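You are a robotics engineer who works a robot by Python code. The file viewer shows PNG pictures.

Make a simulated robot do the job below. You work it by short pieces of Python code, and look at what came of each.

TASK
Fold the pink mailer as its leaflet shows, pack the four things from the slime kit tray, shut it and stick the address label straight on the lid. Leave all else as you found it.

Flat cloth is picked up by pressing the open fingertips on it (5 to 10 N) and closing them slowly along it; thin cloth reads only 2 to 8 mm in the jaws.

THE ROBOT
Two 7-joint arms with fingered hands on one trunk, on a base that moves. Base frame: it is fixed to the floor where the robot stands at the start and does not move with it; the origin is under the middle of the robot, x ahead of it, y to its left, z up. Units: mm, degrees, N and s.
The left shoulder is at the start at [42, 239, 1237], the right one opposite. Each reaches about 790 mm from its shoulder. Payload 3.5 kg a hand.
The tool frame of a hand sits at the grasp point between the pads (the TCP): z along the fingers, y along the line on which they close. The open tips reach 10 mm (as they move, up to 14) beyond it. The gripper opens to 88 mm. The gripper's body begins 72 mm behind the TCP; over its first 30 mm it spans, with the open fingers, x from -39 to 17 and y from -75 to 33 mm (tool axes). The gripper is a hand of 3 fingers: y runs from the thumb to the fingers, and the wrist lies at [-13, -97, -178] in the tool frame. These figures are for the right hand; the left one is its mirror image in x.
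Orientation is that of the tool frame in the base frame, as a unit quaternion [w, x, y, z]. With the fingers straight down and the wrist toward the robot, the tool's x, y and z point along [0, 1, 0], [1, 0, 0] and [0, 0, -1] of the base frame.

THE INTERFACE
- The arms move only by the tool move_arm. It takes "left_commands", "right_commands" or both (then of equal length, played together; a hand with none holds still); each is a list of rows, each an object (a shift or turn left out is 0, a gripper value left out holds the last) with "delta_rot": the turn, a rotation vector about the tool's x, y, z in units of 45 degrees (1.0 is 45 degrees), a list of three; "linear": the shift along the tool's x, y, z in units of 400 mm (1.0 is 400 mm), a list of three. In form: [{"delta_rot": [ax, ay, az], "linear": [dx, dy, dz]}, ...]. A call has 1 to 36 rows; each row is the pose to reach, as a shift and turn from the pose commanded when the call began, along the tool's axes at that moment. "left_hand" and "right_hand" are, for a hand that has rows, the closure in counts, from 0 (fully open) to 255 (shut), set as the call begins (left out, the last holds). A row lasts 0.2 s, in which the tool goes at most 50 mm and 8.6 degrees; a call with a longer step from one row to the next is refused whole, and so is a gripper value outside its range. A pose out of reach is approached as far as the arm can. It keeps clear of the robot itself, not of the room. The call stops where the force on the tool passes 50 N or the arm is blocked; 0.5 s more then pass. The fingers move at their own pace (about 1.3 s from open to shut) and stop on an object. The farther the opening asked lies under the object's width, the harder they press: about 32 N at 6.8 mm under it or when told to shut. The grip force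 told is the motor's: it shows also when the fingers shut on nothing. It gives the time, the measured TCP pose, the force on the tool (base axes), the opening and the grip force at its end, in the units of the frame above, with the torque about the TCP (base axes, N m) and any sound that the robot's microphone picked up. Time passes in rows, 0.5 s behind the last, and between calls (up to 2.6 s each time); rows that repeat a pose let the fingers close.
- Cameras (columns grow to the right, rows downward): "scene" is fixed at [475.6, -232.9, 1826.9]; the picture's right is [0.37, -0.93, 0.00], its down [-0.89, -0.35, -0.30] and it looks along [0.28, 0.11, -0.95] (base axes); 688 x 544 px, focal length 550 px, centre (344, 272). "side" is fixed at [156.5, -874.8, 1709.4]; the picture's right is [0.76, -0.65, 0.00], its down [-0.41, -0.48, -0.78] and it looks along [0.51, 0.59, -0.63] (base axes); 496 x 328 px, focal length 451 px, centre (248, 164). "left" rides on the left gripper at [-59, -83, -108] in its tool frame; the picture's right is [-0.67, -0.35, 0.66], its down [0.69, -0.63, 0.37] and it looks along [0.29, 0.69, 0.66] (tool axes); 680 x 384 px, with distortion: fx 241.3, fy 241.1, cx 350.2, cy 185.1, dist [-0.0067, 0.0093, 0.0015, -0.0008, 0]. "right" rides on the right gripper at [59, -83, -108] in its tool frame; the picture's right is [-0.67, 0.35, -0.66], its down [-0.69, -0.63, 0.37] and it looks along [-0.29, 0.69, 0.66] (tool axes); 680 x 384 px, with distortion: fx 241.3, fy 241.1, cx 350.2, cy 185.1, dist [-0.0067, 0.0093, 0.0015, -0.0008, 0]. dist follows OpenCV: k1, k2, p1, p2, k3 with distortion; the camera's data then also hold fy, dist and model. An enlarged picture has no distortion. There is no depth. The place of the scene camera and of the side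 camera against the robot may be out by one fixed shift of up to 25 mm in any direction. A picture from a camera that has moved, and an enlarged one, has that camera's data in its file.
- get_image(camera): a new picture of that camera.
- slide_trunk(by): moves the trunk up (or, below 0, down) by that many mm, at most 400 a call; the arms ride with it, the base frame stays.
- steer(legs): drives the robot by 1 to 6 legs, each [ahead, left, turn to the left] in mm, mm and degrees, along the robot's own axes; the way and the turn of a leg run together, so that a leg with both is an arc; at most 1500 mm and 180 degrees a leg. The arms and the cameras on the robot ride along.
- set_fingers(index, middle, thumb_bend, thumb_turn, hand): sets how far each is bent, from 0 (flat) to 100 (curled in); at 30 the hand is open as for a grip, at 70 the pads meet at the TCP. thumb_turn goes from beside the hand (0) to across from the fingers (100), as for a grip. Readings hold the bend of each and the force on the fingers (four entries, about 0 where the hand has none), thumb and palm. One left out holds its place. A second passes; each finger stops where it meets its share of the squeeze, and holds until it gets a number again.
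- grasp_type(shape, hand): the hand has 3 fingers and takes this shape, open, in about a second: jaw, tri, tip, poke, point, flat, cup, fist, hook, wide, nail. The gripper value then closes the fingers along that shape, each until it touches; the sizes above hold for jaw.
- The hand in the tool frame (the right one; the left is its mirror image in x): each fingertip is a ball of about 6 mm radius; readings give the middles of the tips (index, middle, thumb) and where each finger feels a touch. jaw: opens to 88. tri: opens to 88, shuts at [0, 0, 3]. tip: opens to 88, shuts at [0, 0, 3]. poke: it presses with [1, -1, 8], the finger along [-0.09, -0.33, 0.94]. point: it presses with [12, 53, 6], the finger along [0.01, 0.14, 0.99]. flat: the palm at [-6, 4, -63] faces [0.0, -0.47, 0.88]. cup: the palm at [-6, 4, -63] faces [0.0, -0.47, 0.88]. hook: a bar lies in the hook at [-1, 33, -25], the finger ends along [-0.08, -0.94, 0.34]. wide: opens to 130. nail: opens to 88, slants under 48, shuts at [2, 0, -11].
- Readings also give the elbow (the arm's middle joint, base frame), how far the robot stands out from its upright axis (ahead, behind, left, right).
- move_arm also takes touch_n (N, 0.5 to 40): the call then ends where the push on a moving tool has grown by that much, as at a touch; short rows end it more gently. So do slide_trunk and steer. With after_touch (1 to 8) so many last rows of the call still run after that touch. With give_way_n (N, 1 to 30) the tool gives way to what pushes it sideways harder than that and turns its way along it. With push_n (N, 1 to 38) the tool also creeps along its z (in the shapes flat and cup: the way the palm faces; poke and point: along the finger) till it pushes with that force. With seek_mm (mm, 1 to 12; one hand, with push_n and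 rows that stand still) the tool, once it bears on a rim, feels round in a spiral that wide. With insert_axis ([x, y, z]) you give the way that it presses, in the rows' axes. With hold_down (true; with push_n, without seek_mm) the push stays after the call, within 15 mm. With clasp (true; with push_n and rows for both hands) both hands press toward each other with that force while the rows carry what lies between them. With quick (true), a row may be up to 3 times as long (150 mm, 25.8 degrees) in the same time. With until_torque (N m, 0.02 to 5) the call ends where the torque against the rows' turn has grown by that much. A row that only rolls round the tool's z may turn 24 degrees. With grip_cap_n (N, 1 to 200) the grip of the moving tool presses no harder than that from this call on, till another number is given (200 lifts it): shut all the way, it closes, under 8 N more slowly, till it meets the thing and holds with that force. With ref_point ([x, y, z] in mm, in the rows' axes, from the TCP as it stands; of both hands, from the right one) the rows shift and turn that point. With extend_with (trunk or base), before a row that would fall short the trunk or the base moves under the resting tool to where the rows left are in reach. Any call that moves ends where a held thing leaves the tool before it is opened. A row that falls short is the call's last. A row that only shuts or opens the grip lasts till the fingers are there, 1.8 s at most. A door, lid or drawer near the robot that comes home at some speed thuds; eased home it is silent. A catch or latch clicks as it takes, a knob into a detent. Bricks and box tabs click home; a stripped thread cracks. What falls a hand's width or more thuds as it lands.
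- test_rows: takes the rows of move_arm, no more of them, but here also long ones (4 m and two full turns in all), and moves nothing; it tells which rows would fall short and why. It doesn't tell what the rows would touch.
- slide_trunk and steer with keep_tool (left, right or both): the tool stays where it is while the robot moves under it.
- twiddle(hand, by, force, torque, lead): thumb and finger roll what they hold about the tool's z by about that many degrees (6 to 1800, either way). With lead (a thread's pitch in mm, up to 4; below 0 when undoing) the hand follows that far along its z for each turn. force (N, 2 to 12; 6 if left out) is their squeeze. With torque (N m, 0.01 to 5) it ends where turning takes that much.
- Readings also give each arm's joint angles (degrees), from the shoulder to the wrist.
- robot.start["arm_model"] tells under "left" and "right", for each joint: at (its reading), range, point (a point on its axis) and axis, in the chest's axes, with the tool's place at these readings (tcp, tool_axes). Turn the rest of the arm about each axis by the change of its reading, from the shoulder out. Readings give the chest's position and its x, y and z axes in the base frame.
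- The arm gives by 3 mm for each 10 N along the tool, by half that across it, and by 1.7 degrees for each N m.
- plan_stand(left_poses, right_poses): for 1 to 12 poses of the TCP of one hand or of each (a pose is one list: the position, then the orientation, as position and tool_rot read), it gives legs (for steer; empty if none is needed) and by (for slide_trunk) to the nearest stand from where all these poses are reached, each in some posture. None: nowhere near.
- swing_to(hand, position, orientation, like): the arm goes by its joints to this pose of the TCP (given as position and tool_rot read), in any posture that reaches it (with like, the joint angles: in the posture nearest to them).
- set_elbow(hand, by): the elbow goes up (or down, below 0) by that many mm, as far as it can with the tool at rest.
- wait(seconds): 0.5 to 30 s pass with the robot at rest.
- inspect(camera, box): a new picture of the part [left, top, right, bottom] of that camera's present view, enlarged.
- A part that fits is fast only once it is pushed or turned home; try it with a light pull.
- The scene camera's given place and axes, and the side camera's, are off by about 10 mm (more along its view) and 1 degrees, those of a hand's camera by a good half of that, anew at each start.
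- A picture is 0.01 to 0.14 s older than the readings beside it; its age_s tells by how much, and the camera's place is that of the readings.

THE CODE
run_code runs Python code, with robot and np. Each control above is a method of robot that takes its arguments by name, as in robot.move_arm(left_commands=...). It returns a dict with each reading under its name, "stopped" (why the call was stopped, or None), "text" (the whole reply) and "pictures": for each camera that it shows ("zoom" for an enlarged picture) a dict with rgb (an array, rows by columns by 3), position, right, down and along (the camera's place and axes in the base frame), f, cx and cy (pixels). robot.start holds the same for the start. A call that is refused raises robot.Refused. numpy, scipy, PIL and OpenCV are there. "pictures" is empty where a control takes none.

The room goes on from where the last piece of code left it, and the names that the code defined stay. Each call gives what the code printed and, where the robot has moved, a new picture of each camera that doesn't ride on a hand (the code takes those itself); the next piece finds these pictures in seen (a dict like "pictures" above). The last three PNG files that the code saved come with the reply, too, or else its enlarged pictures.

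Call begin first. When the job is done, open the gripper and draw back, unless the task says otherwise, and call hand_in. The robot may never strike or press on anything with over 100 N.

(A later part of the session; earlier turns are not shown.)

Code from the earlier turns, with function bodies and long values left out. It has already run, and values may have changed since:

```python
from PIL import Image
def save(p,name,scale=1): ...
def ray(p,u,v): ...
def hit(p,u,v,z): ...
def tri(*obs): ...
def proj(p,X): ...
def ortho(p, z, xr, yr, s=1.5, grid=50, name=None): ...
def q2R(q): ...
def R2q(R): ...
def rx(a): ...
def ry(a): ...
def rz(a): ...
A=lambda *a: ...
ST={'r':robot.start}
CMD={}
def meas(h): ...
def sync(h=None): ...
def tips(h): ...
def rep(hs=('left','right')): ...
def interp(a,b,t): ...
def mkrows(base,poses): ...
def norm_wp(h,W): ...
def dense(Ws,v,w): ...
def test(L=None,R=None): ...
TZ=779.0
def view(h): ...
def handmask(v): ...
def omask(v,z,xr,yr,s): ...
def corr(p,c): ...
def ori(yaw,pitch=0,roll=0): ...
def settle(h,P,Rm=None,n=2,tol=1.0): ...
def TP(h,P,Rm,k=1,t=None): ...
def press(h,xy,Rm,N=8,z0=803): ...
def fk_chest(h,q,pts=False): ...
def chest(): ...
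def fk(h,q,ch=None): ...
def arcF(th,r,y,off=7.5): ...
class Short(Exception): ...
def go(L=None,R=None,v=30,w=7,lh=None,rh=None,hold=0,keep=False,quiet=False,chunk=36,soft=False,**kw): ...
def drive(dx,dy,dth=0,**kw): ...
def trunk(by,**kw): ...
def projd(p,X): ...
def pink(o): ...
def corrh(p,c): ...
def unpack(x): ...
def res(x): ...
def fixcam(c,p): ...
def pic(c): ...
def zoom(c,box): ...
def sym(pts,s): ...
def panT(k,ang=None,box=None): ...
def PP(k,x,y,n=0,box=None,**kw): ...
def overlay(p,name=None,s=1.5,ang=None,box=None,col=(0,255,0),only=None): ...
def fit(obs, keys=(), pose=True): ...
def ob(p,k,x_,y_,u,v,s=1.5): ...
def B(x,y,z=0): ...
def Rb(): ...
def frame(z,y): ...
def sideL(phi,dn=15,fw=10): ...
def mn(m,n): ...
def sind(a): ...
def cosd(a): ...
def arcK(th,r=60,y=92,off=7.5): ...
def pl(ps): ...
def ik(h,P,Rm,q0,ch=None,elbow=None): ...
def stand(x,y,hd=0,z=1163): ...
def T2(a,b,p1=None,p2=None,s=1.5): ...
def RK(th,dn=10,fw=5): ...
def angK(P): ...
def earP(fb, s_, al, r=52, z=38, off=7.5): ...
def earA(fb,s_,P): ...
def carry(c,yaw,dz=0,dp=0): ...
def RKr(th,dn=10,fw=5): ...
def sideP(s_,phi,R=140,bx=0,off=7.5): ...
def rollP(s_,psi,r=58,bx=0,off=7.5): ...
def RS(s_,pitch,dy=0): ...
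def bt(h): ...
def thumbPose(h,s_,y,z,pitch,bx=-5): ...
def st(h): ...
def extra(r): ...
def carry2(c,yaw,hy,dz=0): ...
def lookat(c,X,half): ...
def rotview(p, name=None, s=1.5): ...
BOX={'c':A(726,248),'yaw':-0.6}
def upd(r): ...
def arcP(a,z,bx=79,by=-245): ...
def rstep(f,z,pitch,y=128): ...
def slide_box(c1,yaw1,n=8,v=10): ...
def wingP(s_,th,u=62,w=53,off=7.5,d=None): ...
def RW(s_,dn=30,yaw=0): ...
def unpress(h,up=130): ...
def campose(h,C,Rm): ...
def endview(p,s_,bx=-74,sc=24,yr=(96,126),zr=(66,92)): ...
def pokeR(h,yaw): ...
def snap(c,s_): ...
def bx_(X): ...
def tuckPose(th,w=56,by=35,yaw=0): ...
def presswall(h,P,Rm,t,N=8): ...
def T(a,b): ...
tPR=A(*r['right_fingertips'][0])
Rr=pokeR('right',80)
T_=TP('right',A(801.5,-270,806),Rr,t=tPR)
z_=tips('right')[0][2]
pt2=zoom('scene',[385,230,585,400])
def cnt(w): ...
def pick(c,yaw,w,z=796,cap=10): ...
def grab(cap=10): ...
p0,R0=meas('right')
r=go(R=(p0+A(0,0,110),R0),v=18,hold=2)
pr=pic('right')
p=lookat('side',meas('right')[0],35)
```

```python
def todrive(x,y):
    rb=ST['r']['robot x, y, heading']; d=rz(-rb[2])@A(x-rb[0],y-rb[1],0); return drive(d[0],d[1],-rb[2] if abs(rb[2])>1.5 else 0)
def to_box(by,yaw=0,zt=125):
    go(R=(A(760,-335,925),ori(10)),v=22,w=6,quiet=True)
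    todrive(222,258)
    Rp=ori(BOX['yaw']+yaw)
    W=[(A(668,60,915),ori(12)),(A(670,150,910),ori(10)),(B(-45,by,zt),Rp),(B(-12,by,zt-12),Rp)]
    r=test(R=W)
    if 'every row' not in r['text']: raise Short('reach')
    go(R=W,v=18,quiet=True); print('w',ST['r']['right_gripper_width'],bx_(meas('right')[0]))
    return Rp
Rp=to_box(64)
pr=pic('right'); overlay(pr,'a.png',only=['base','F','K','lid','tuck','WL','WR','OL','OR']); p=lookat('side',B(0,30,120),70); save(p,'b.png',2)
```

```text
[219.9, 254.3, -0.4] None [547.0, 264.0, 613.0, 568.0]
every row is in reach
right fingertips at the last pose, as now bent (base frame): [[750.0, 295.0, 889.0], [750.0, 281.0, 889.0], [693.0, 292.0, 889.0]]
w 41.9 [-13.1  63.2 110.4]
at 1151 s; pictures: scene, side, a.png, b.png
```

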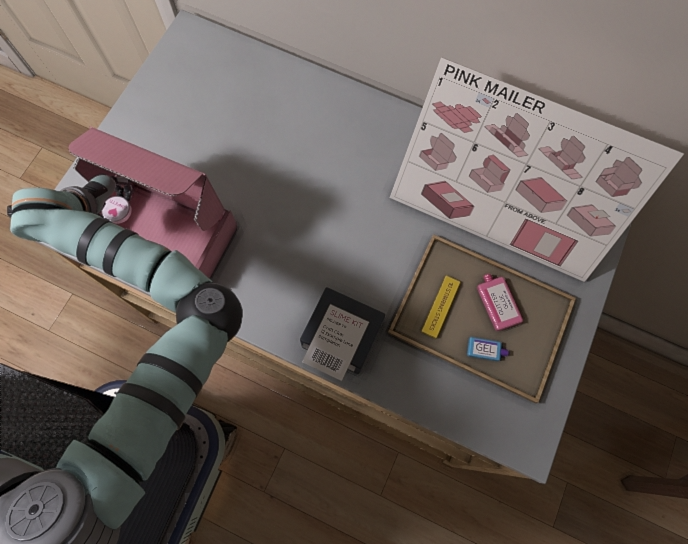

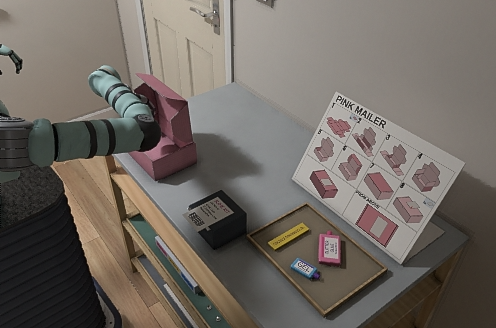

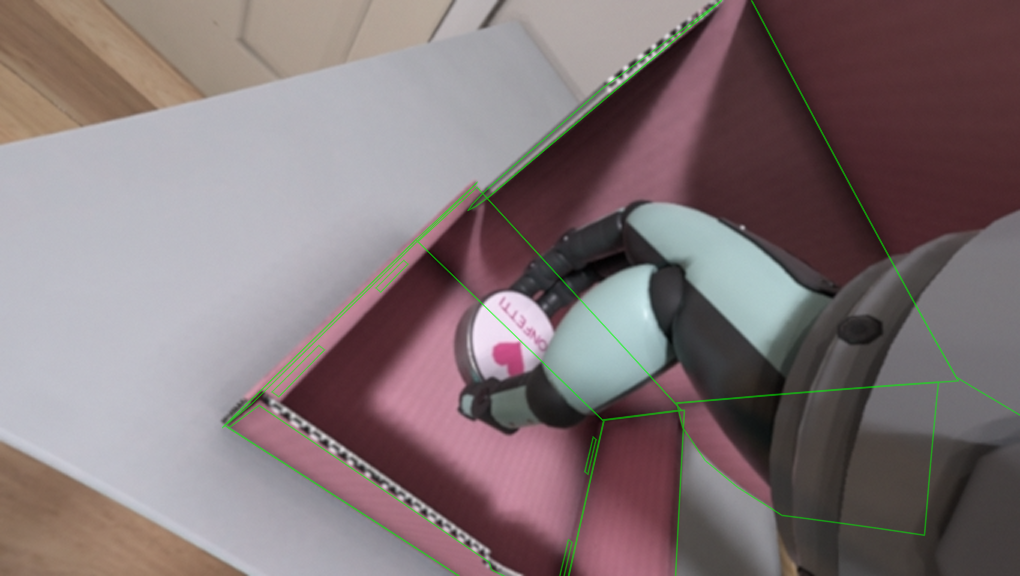

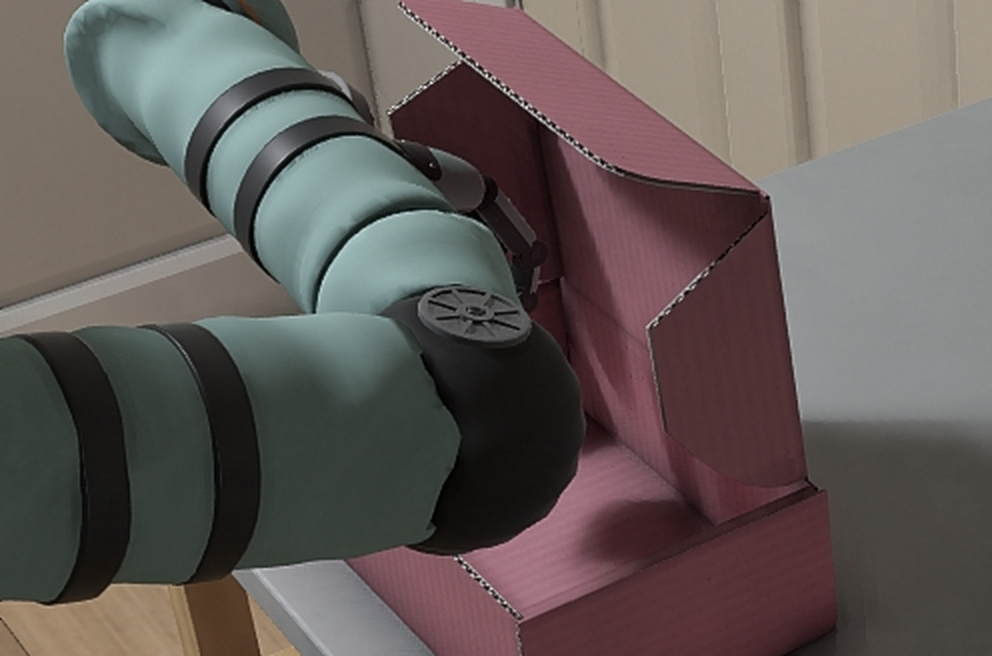

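```python
def put(bx0,by0,Rp,wopen,ztouch=10):
    go(R=[(B(bx0*0.6,by0,65),Rp),(B(bx0,by0,32),Rp)],v=10,quiet=True,touch_n=5); r=ST['r']; print('hover',bx_(meas('right')[0]),r['stopped'])
    if r['stopped']: raise Short('touched early')
    r=go(R=(B(bx0,by0,ztouch),Rp),v=2.5,touch_n=2.5,quiet=True,keep=True); print('down',bx_(meas('right')[0]),r['stopped'],r['right_contact_force'],r['right_finger forces'])
    p0,R0=meas('right'); sync('right')
    r=go(R=(p0+A(0,0,1),Rp),rh=cnt(wopen),hold=5,quiet=True,keep=True); print('open',r['right_gripper_width'],r['right_finger forces'])
    go(R=(p0+A(0,0,32),Rp),v=8,quiet=True)
put(8,68,Rp,58)
pr=pic('right'); overlay(pr,'a.png',only=['base','F','K','OL','OR'])
ortho(pr,TZ+17,(650,820),(200,360),s=4,grid=20,name='b.png');
```

```text
hover [ 7.  68.  31.6] None
down [ 7.5 67.8 15.8] stopped in row 9 (right hand): the force on the tool changed by as much as was asked; the commanded pose now lies on the row's line, as far along as the tool got [0.2, 0.0, 0.8] [5.5, 5.1, 0.0, 0.1, 9.9, 0.0]
open 59.3 [0.0, 0.1, 0.0, 0.0, 0.0, 0.0]
at 1160 s; pictures: scene, side, a.png, b.png
```

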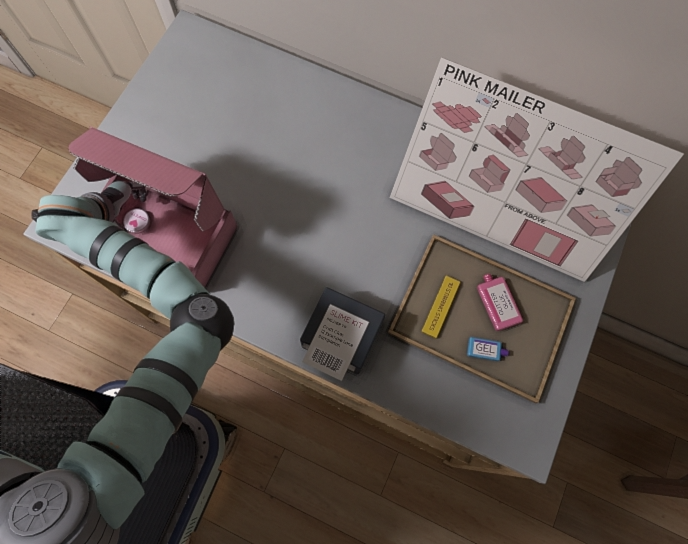

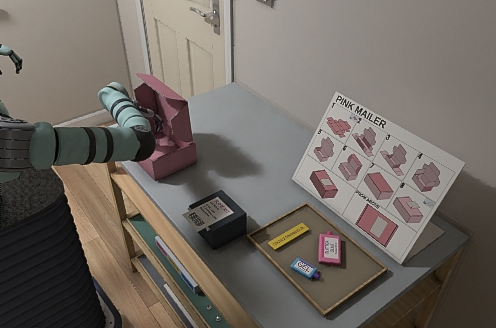

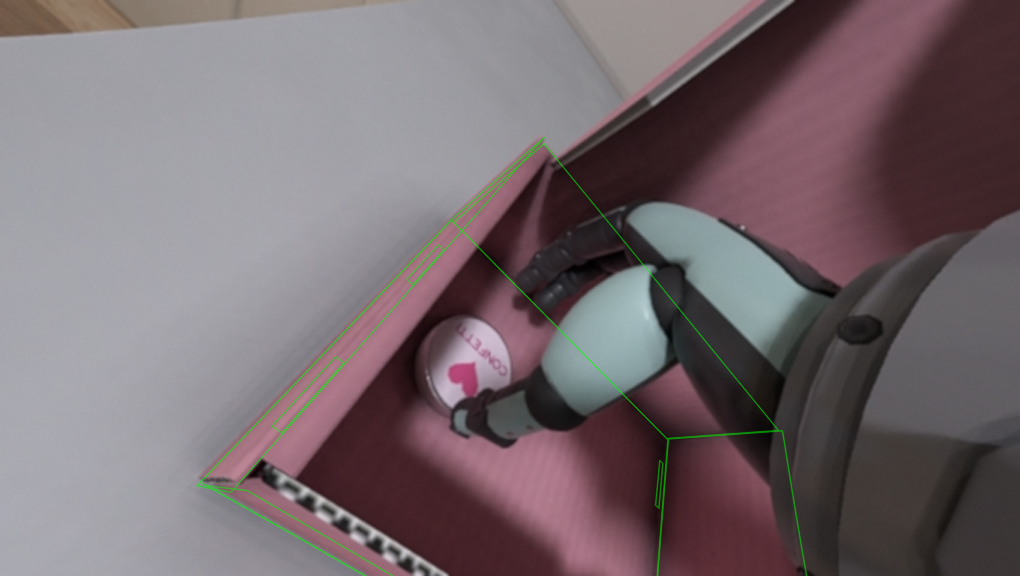

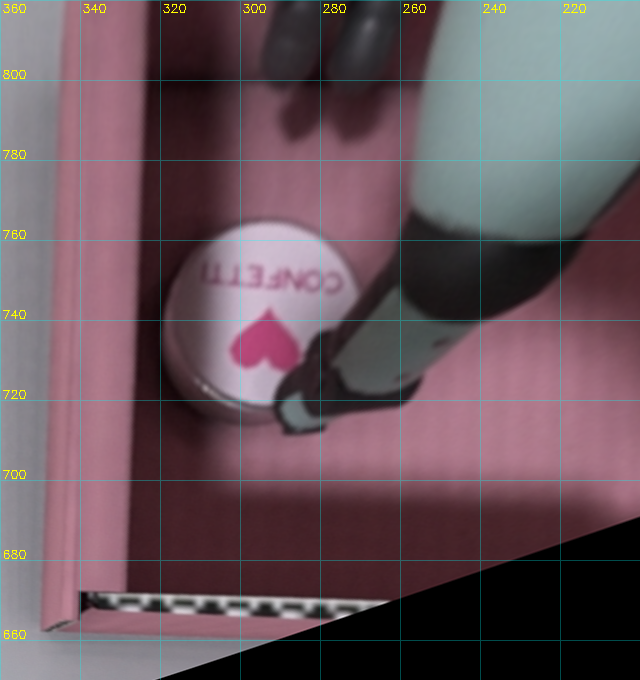

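```python
def thumb_push(bx_face,by,dist,Rp):
    r=upd(robot.set_fingers(hand='right',index=92,middle=92,thumb_bend=60)); t=A(*r['right_fingertips'][2]); print(r['right_fingertips'])
    go(R=TP('right',B(bx_face-12,by,36),Rp,t=t),v=8,quiet=True)
    r=go(R=TP('right',B(bx_face-12,by,12.5),Rp,t=t),v=3,touch_n=3,quiet=True); print(bt('right')[2],r['stopped'])
    r=go(R=TP('right',B(bx_face-6+dist,by,12.5),Rp,t=t),v=4,touch_n=3,quiet=True); print(bt('right')[2],r['stopped'],r['right_finger forces'])
    p0,_=meas('right'); sync('right')
    go(R=[(p0+Rb()@A(-5,0,2),Rp),(p0+Rb()@A(-25,0,45),Rp)],v=10,quiet=True)
thumb_push(-20,67,39,Rp)
go(R=(B(-25,40,115),ori(BOX['yaw']+8)),v=15,quiet=True)
pr=pic('right'); overlay(pr,'a.png',only=['base','F','K','OL','OR'])
ortho(pr,TZ+17,(650,820),(200,360),s=4,grid=20,name='b.png');
```

```text
[[6.4, 11.5, 1.3], [-8.6, 13.1, -1.0], [2.5, -18.2, 3.8]]
[-33.4  68.5  13. ] None
[14.5 66.4 12.7] None [0.0, 0.1, 0.0, 0.0, 0.0, 0.1]
at 1170 s; pictures: scene, side, a.png, b.png
```

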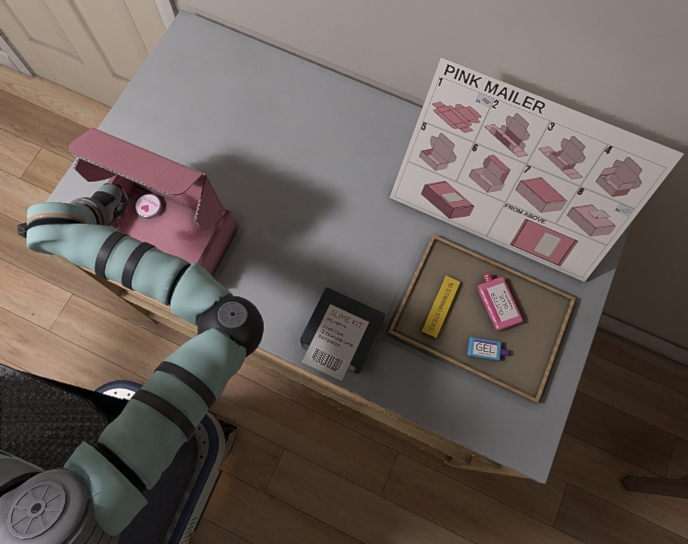

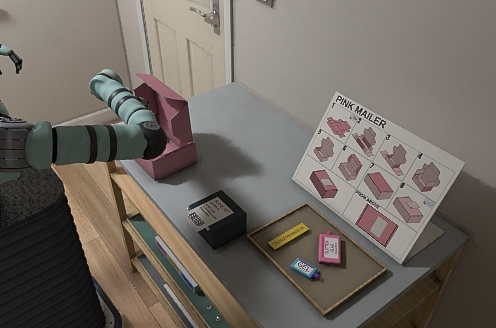

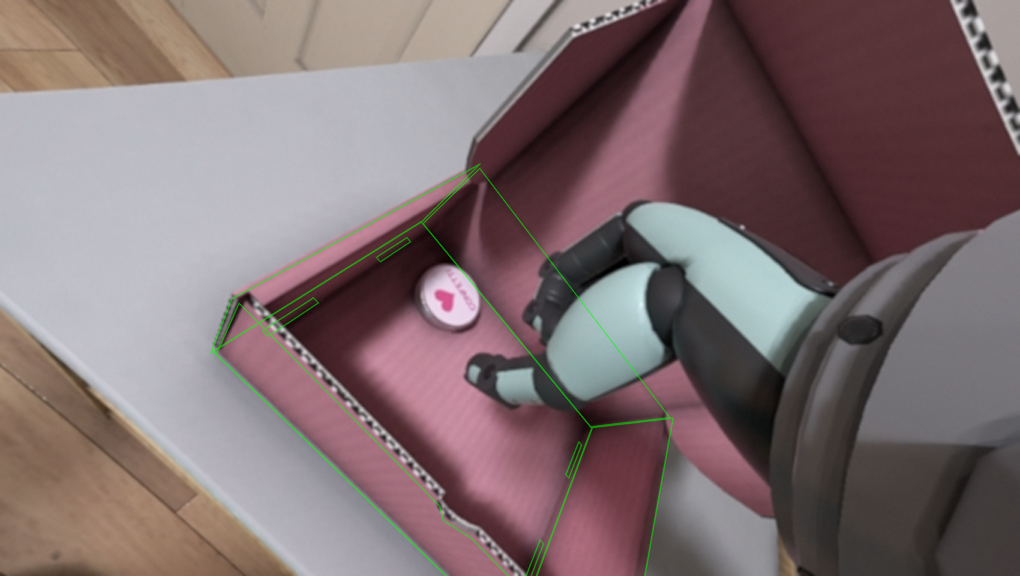

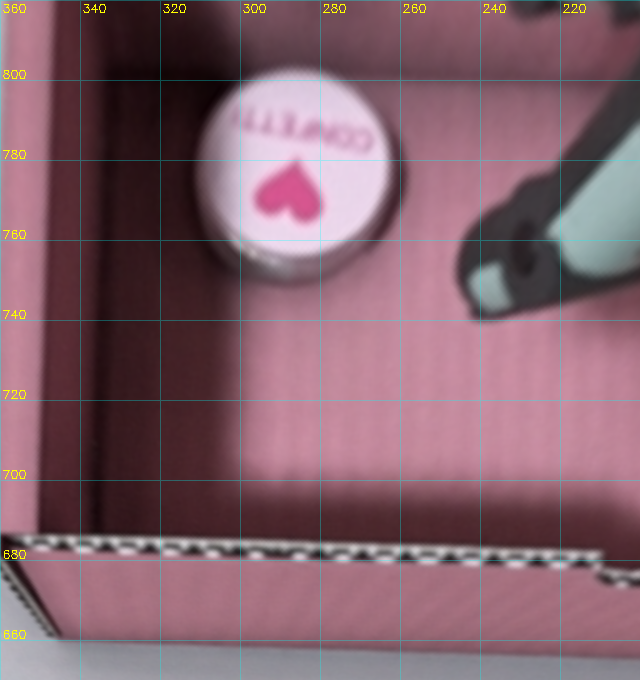

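```python
def to_tray():
    go(R=[(B(-60,0,135),ori(10)),(A(668,100,920),ori(12)),(A(700,0,930),ori(12))],v=22,quiet=True)
    upd(robot.grasp_type(shape='jaw',hand='right'))
    todrive(272,-76)
to_tray()
go(R=(A(790,-335,890),ori(60)),v=22,quiet=True,rh=cnt(50))
P,Rg=pick((799,-328.5),86,50,z=797.5)
pr=pic('right'); save(pr,'a.png',1.5)
```

```text
[272.1, -71.4, -0.8] None [550.0, 260.0, 614.0, 569.0]
above [ 794.8 -295.5  816.7  808.5 -296.1  817.3  795.4 -358.7  817.2] 51.0
down [ 798.1 -329.5  798.2] None [1.9, 1.5, 0.1, 0.0, 0.0, 0.1]
at 1184 s; pictures: scene, side, a.png
```

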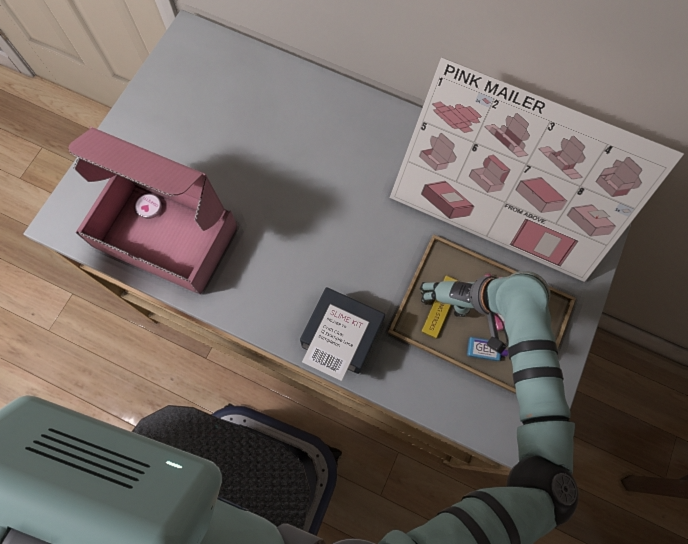

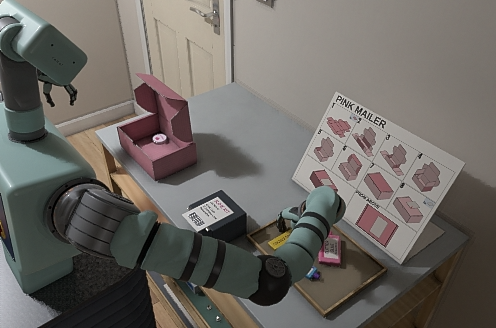

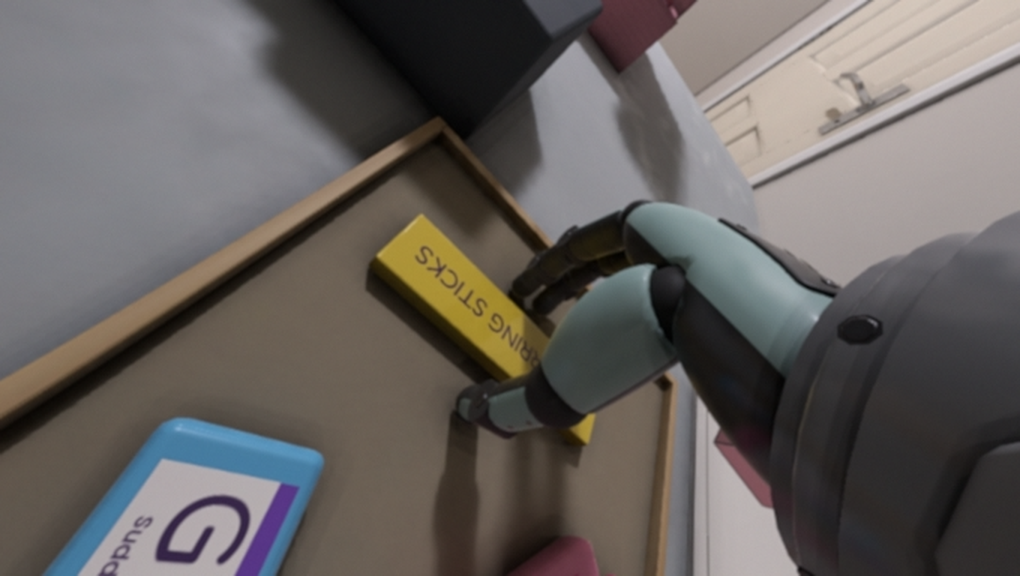

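```python
print(tips('right').ravel())
p0,R0=meas('right'); sync('right')
go(R=(p0+A(0,1,-1.0),Rg),v=1,quiet=True,keep=True)
r=go(R=CMD['right'],rh=255,hold=10,grip_cap_n=7,quiet=True,keep=True); print('grip w',r['right_gripper_width'],r['right_finger forces'],r['right_contact_force'],tips('right').ravel(),r.get('right_touch'))
p0,R0=meas('right'); sync('right')
r=go(R=(p0+A(0,0,20),R0),v=4,hold=2,soft=True); print(r['right_fingertips'],r.get('right_touch'))
pr=pic('right'); save(pr,'a.png',1.5); p=lookat('side',meas('right')[0],35); save(p,'b.png',2)
```

```text
[ 795.3 -298.   794.5  809.  -298.7  795.1  795.4 -361.2  795.4]
grip w 25.7 [5.8, 2.5, 0.0, 0.0, 8.9, 0.0] [0.2, 0.8, 3.1] [ 794.1 -310.1  794.4  808.3 -310.   794.1  796.6 -347.   794.9] [[5.0, 14.9, 3.0], [-8.8, 13.8, 2.7], [0.7, -18.2, 3.5]]
right p [ 797.6 -328.9  815.2] err [-0.3 -1.3 -2. ] rerr 0.5 F [0.3 0.4 0. ] w 24.9 ff [3.9, 2.5, 0.0, 0.0, 6.3, 0.0]
[[4.6, 17.7, 3.5], [-9.1, 18.3, 3.1], [0.3, -20.5, 2.2]] [[5.4, 14.2, 3.4], [-9.3, 12.7, 2.7], [0.8, -15.1, 3.3]]
at 1188 s; pictures: scene, side, a.png, b.png
```

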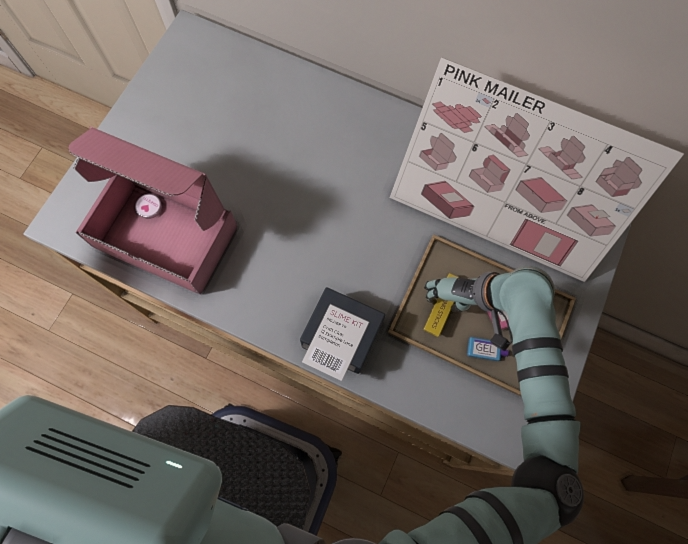

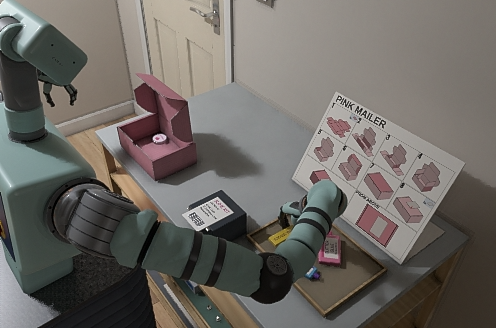

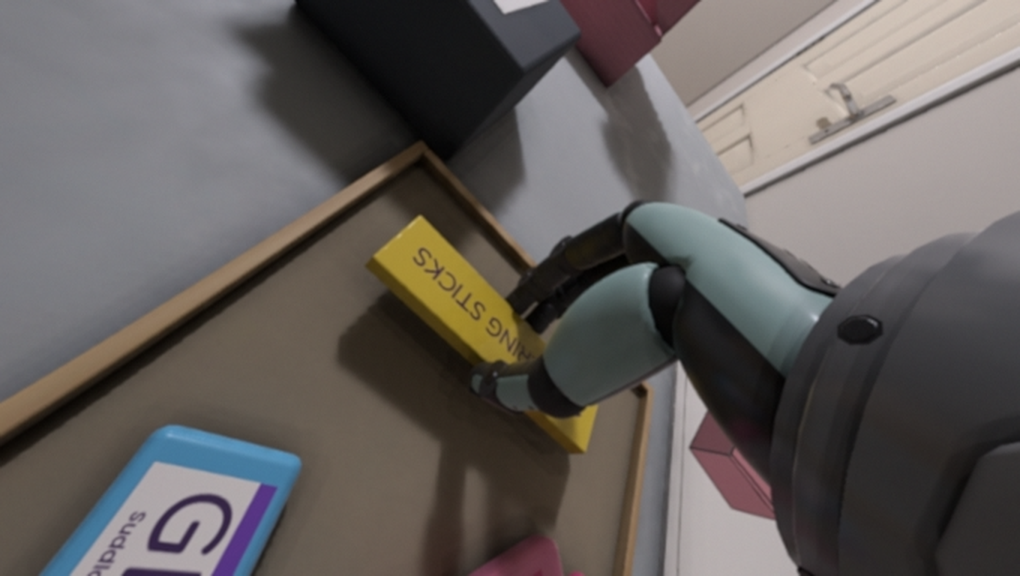

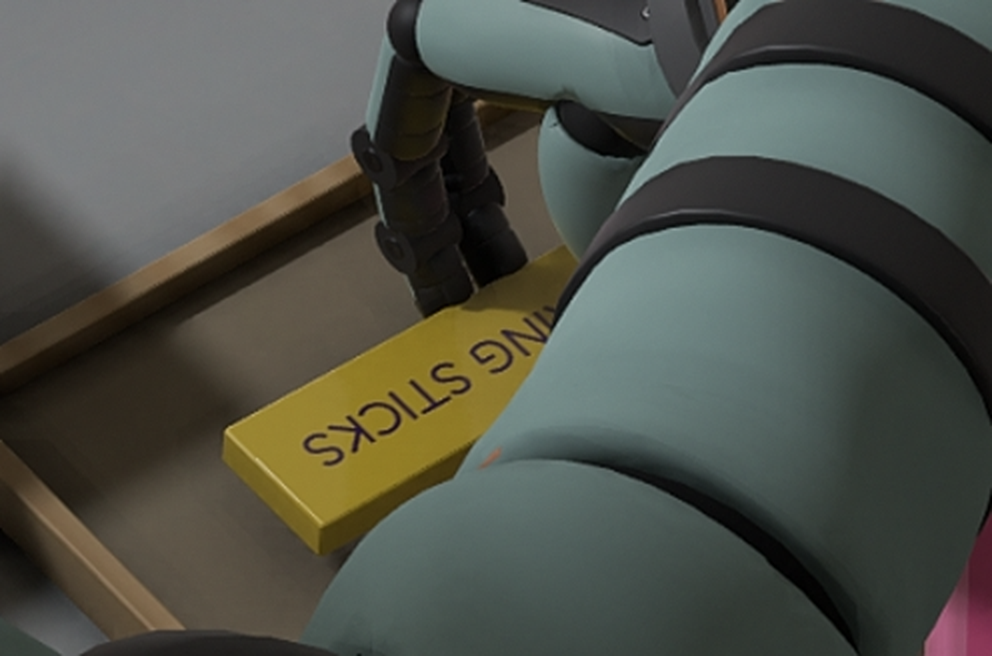

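```python
a_=lookat('right',meas('right')[0]+Rg@A(50,0,0),40)
r=upd(robot.wait(seconds=4)); print(r['right_gripper_width'],r['right_finger forces'],r.get('right_touch'))
b_=lookat('right',meas('right')[0]+Rg@A(50,0,0),40)
Image.fromarray(np.hstack([a_['rgb'],b_['rgb']]).astype(np.uint8)).save('c.png')
if r['right_gripper_width']>23.5:
    p0,R0=meas('right')
    go(R=(p0+A(0,0,85),Rg),v=14,quiet=True)
    Rp=to_box(-36)
    pr=pic('right'); overlay(pr,'a.png',only=['base','F','K','OL','OR','WR'])
    p=lookat('scene',B(0,0,60),100); save(p,'b.png',1.5)
```

```text
24.8 [4.0, 2.5, 0.1, 0.0, 6.5, 0.0] [[4.6, 13.8, 3.2], [-8.8, 13.9, 2.6], [-0.2, -16.8, 2.6]]
[218.1, 259.5, -0.5] None [547.0, 264.0, 613.0, 570.0]
every row is in reach
right fingertips at the last pose, as now bent (base frame): [[739.0, 196.0, 889.0], [739.0, 182.0, 889.0], [701.0, 192.0, 890.0]]
w 24.8 [-11.9 -35.5 111.5]
at 1203 s; pictures: scene, side, c.png, a.png, b.png
```

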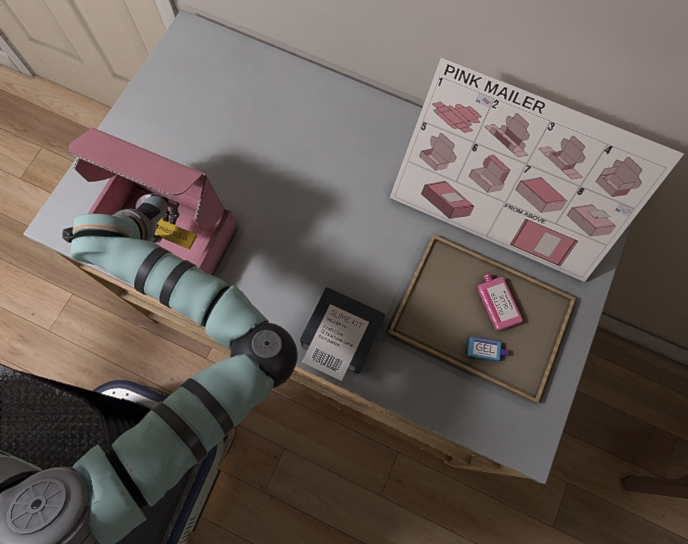

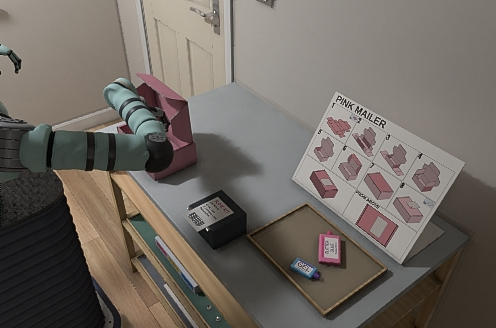

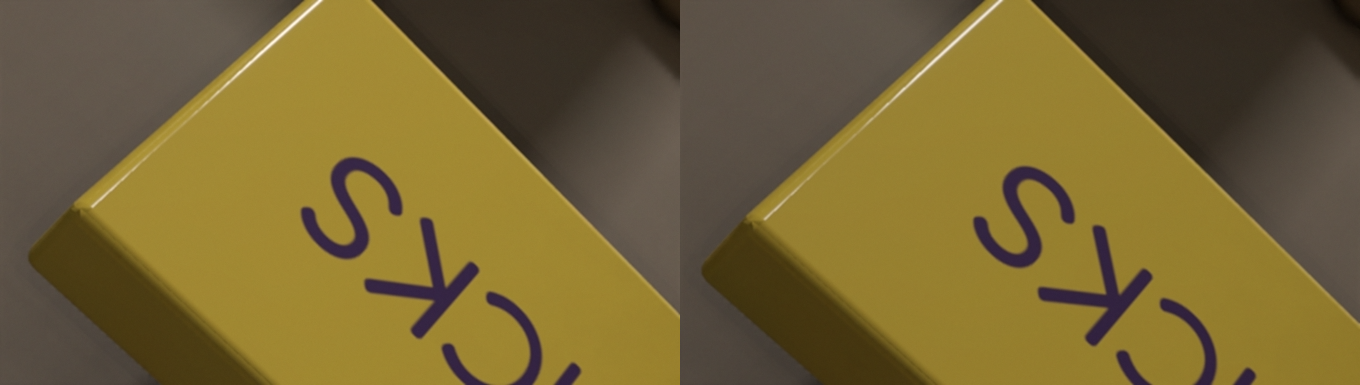

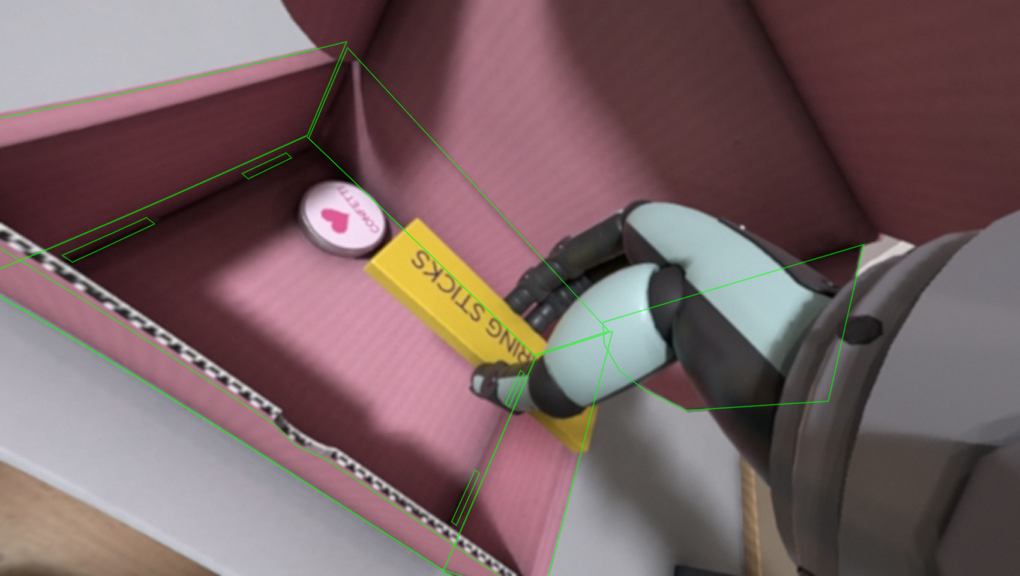

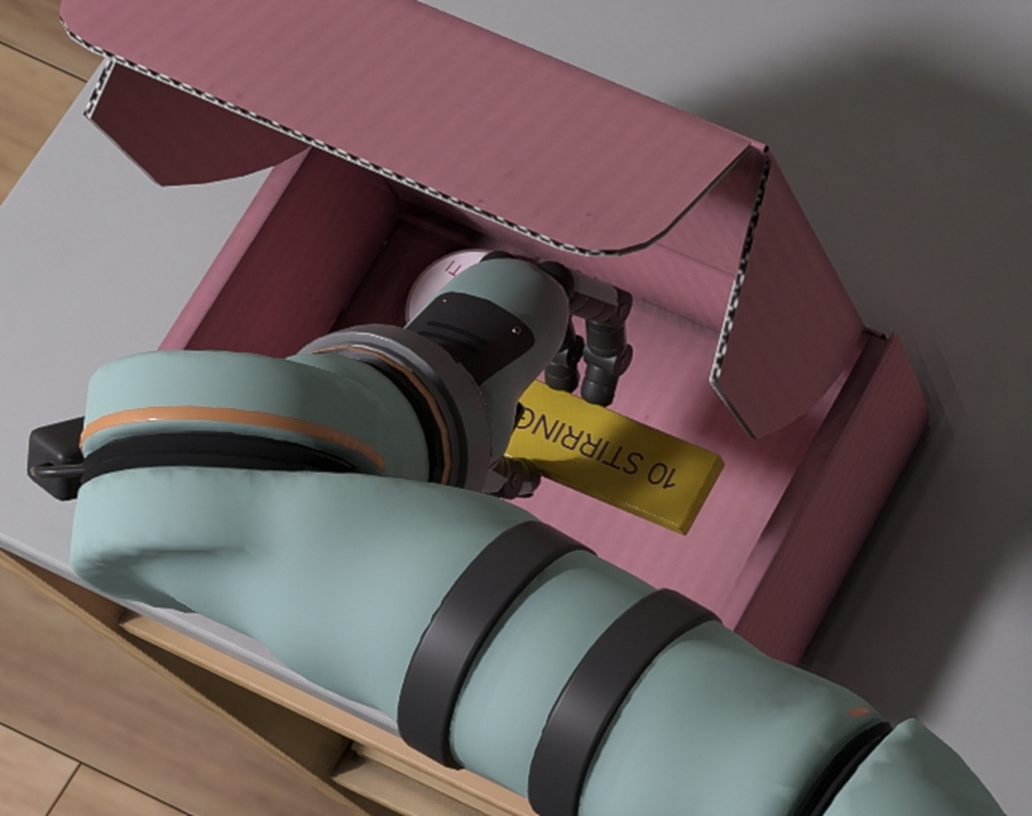

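```python
put(17,-33,Rp,44)
pr=pic('right'); ortho(pr,TZ+14,(650,820),(110,330),s=4,grid=20,name='a.png')
thumb_push(0,-35,34,Rp)
go(R=(B(-25,-20,115),ori(BOX['yaw']+8)),v=15,quiet=True)
pr=pic('right'); ortho(pr,TZ+14,(650,820),(110,330),s=4,grid=20,name='b.png'); save(pr,'c.png',1.5)
```

```text
hover [ 15.6 -33.3  31.1] None
down [ 16.7 -31.5  14.6] stopped in row 9 (right hand): the force on the tool changed by as much as was asked; the commanded pose now lies on the row's line, as far along as the tool got [-0.4, -0.8, 0.1] [4.3, 2.3, 0.0, 0.0, 6.6, 0.0]
open 42.8 [0.1, 0.0, 0.0, 0.0, 0.0, 0.0]
[[6.4, 12.2, 1.7], [-9.1, 12.4, -1.3], [1.6, -17.8, 3.0]]
[-12.2 -34.7  14.2] None
[ 27.9 -34.2  13.2] None [0.0, 0.2, 0.0, 0.1, 0.1, 0.0]
at 1222 s; pictures: scene, side, a.png, b.png, c.png
```

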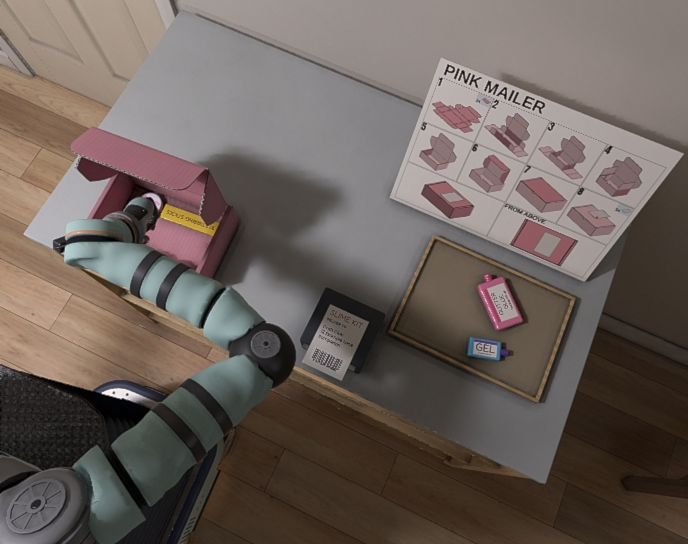

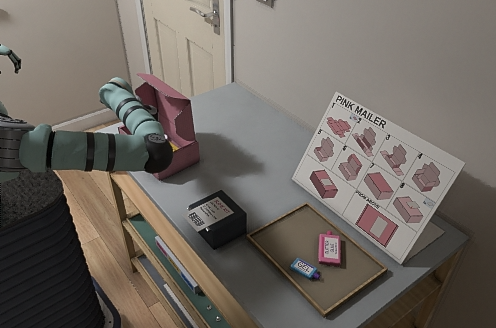

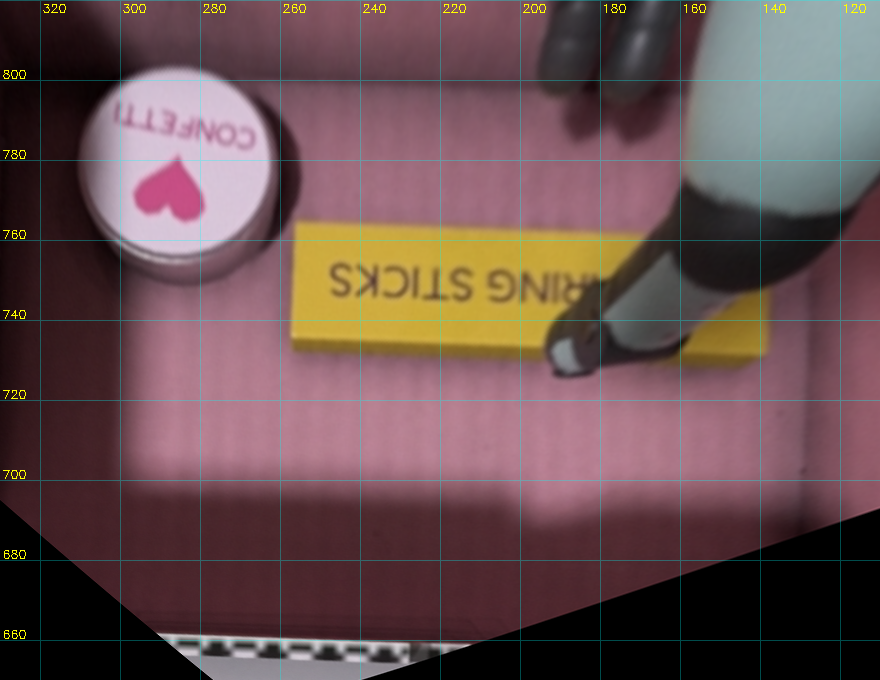

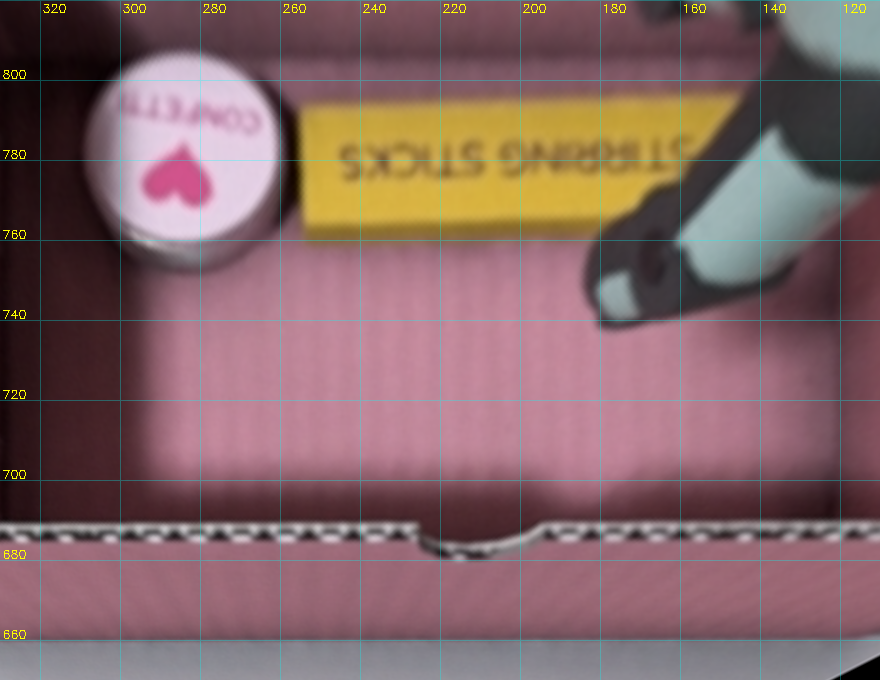

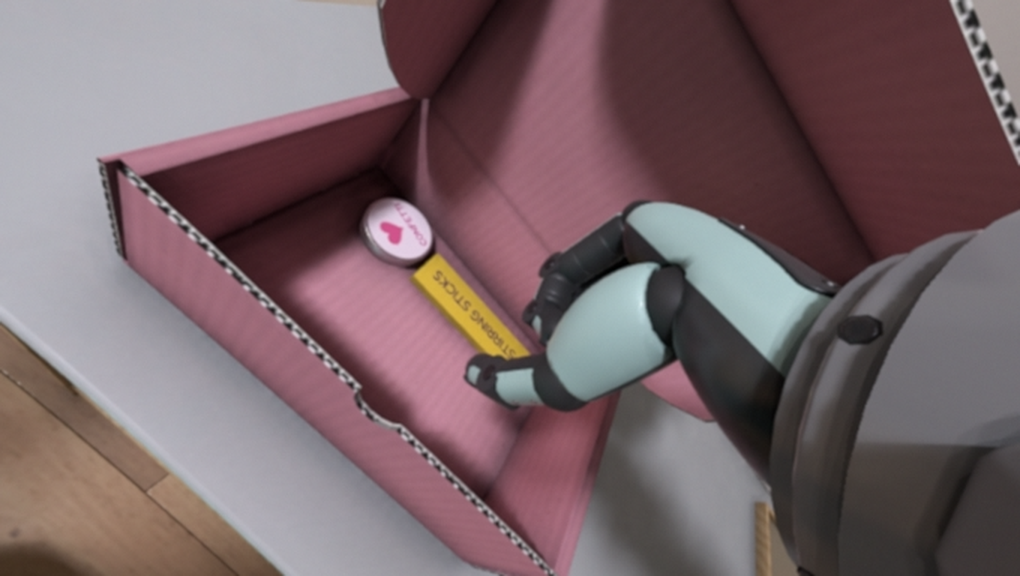

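```python
to_tray()
W=[(A(800,-380,900),ori(-15)),(A(844,-432,870),ori(-49)),(A(844,-432,798),ori(-49))]
r=test(R=W)
pz=zoom('scene',[55,80,275,300]); save(pz,'c.png',1.5)
if 'every row' in r['text']:
    go(R=W[:1],v=22,quiet=True,rh=cnt(76))
    P,Rg=pick((844.5,-432),-49,76,z=798.5)
    pr=pic('right'); save(pr,'a.png',1.5)
```

```text
[270.7, -78.3, -0.4] None [550.0, 261.0, 614.0, 571.0]
every row is in reach
right fingertips at the last pose, as now bent (base frame): [[880.0, -467.0, 796.0], [870.0, -477.0, 795.0], [811.0, -395.0, 798.0]]
above [ 874.6 -457.3  815.5  867.6 -471.7  817.2  815.9 -398.6  817. ] 78.2
down [ 844.6 -431.5  799.2] None [0.0, 0.0, 0.0, 0.0, 0.0, 0.0]
at 1237 s; pictures: scene, side, c.png, a.png
```

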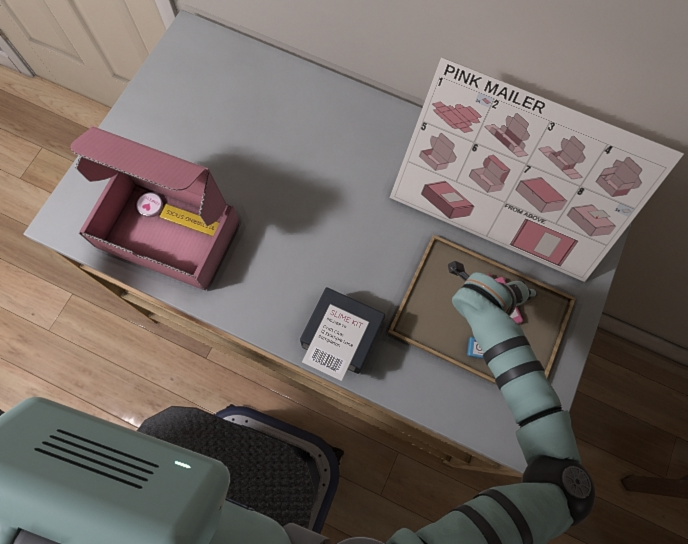

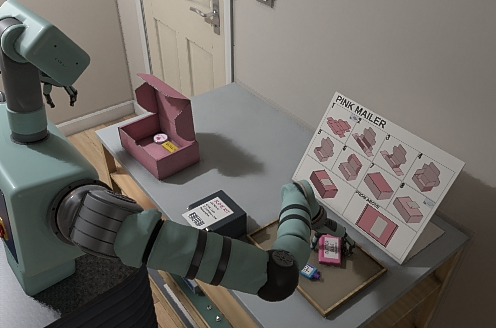

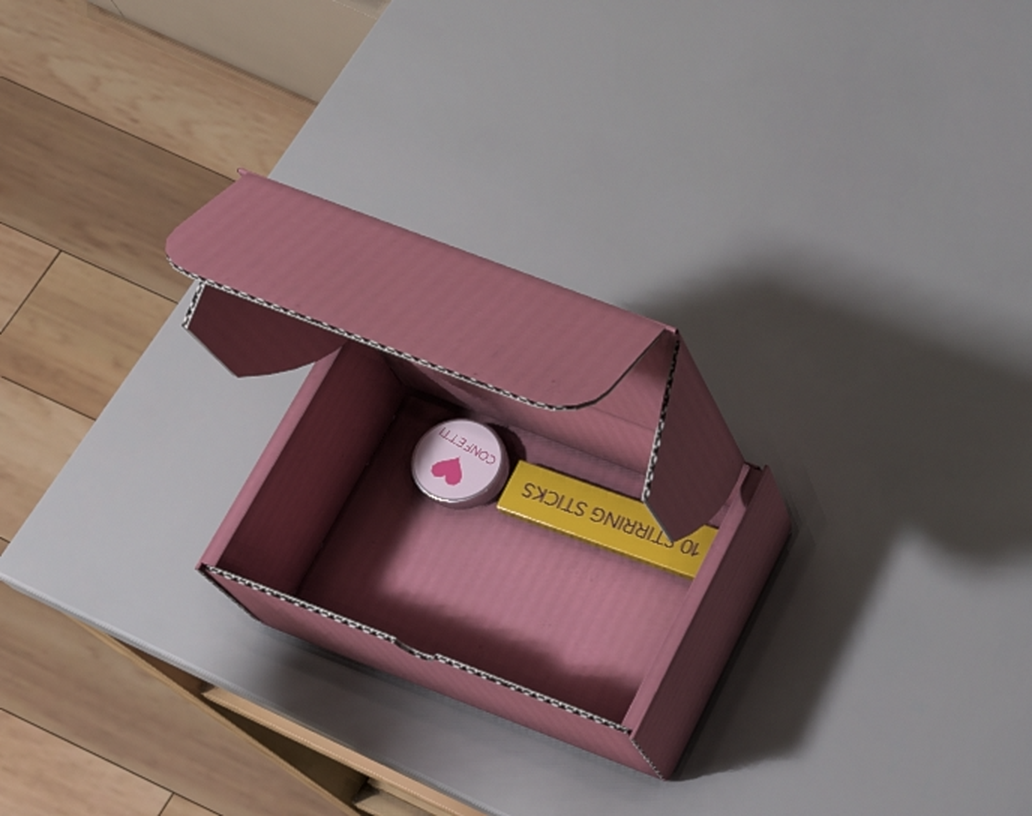

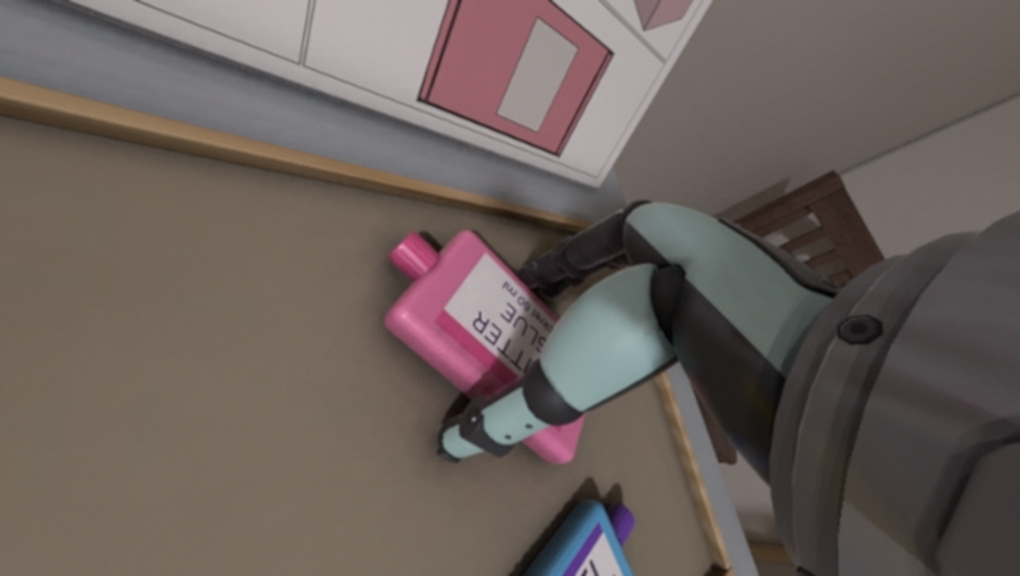

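```python
fit([ob(pz,'OL',-78,198,197,567),ob(pz,'OR',-78,-198,632,734),ob(pz,'OR',-78,-118,667,780),ob(pz,'OR',78,-198,767,465),ob(pz,'lid',305.5,107,241,170),ob(pz,'lid',305.5,-107,677,330),ob(pz,'WL',275,177,183,327),ob(pz,'WR',275,-177,645,499),ob(pz,'tuck',379,-87,545,407)],['WR','WL','lid','tuck'],True)
p0,R0=meas('right'); sync('right')
go(R=(p0+A(0,0,-2.5),Rg),v=1.5,quiet=True,keep=True); print(ST['r']['right_finger forces'],tips('right').ravel())
r=go(R=CMD['right'],rh=255,hold=10,grip_cap_n=12,quiet=True,keep=True); print('grip w',r['right_gripper_width'],r['right_finger forces'],r['right_contact_force'],tips('right').ravel(),r.get('right_touch'))
p0,R0=meas('right'); sync('right')
r=go(R=(p0+A(0,0,22),R0),v=4,hold=8,soft=True); print(r['right_mean force'],r.get('right_touch'))
pr=pic('right'); save(pr,'a.png',1.5); p=lookat('side',meas('right')[0],35); save(p,'b.png',2)
```

```text
box [741.2 224.9] yaw 0.2 {'WR': np.float64(83.2), 'WL': np.float64(83.5), 'lid': np.float64(3.6), 'tuck': np.float64(59.8)} res [ 0.4  0.2 -0.6  0.4 -0.6  0.2 -0.6 -1.4  0.  -0.   0.1  0.1 -0.   0.  -0.2  0.6  1.3 -0.1]
[0.7, 2.1, 0.0, 0.1, 0.0, 0.0] [ 875.8 -457.9  793.   867.1 -469.9  794.8  816.  -396.5  795. ]
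grip w 58.7 [3.3, 4.3, 0.0, 0.0, 9.3, 0.1] [-0.9, -0.5, 4.1] [ 874.4 -455.3  792.1  860.4 -461.7  794.   825.7 -407.4  793.9] [[5.7, 29.4, -5.8], [-9.0, 29.3, 4.3], [1.2, -29.6, 5.6]]
right p [ 846.1 -431.5  816.6] err [ 0.1 -0.8 -2.9] rerr 0.1 F [ 0.2 -0.1 -0.8] w 57.5 ff [4.2, 5.4, 0.0, 0.0, 9.8, 0.0]
[-0.07, 0.04, -0.69] [[6.2, 28.8, -5.3], [-9.0, 26.9, 3.1], [0.0, -26.8, 2.9]]
at 1244 s; pictures: scene, side, a.png, b.png
```

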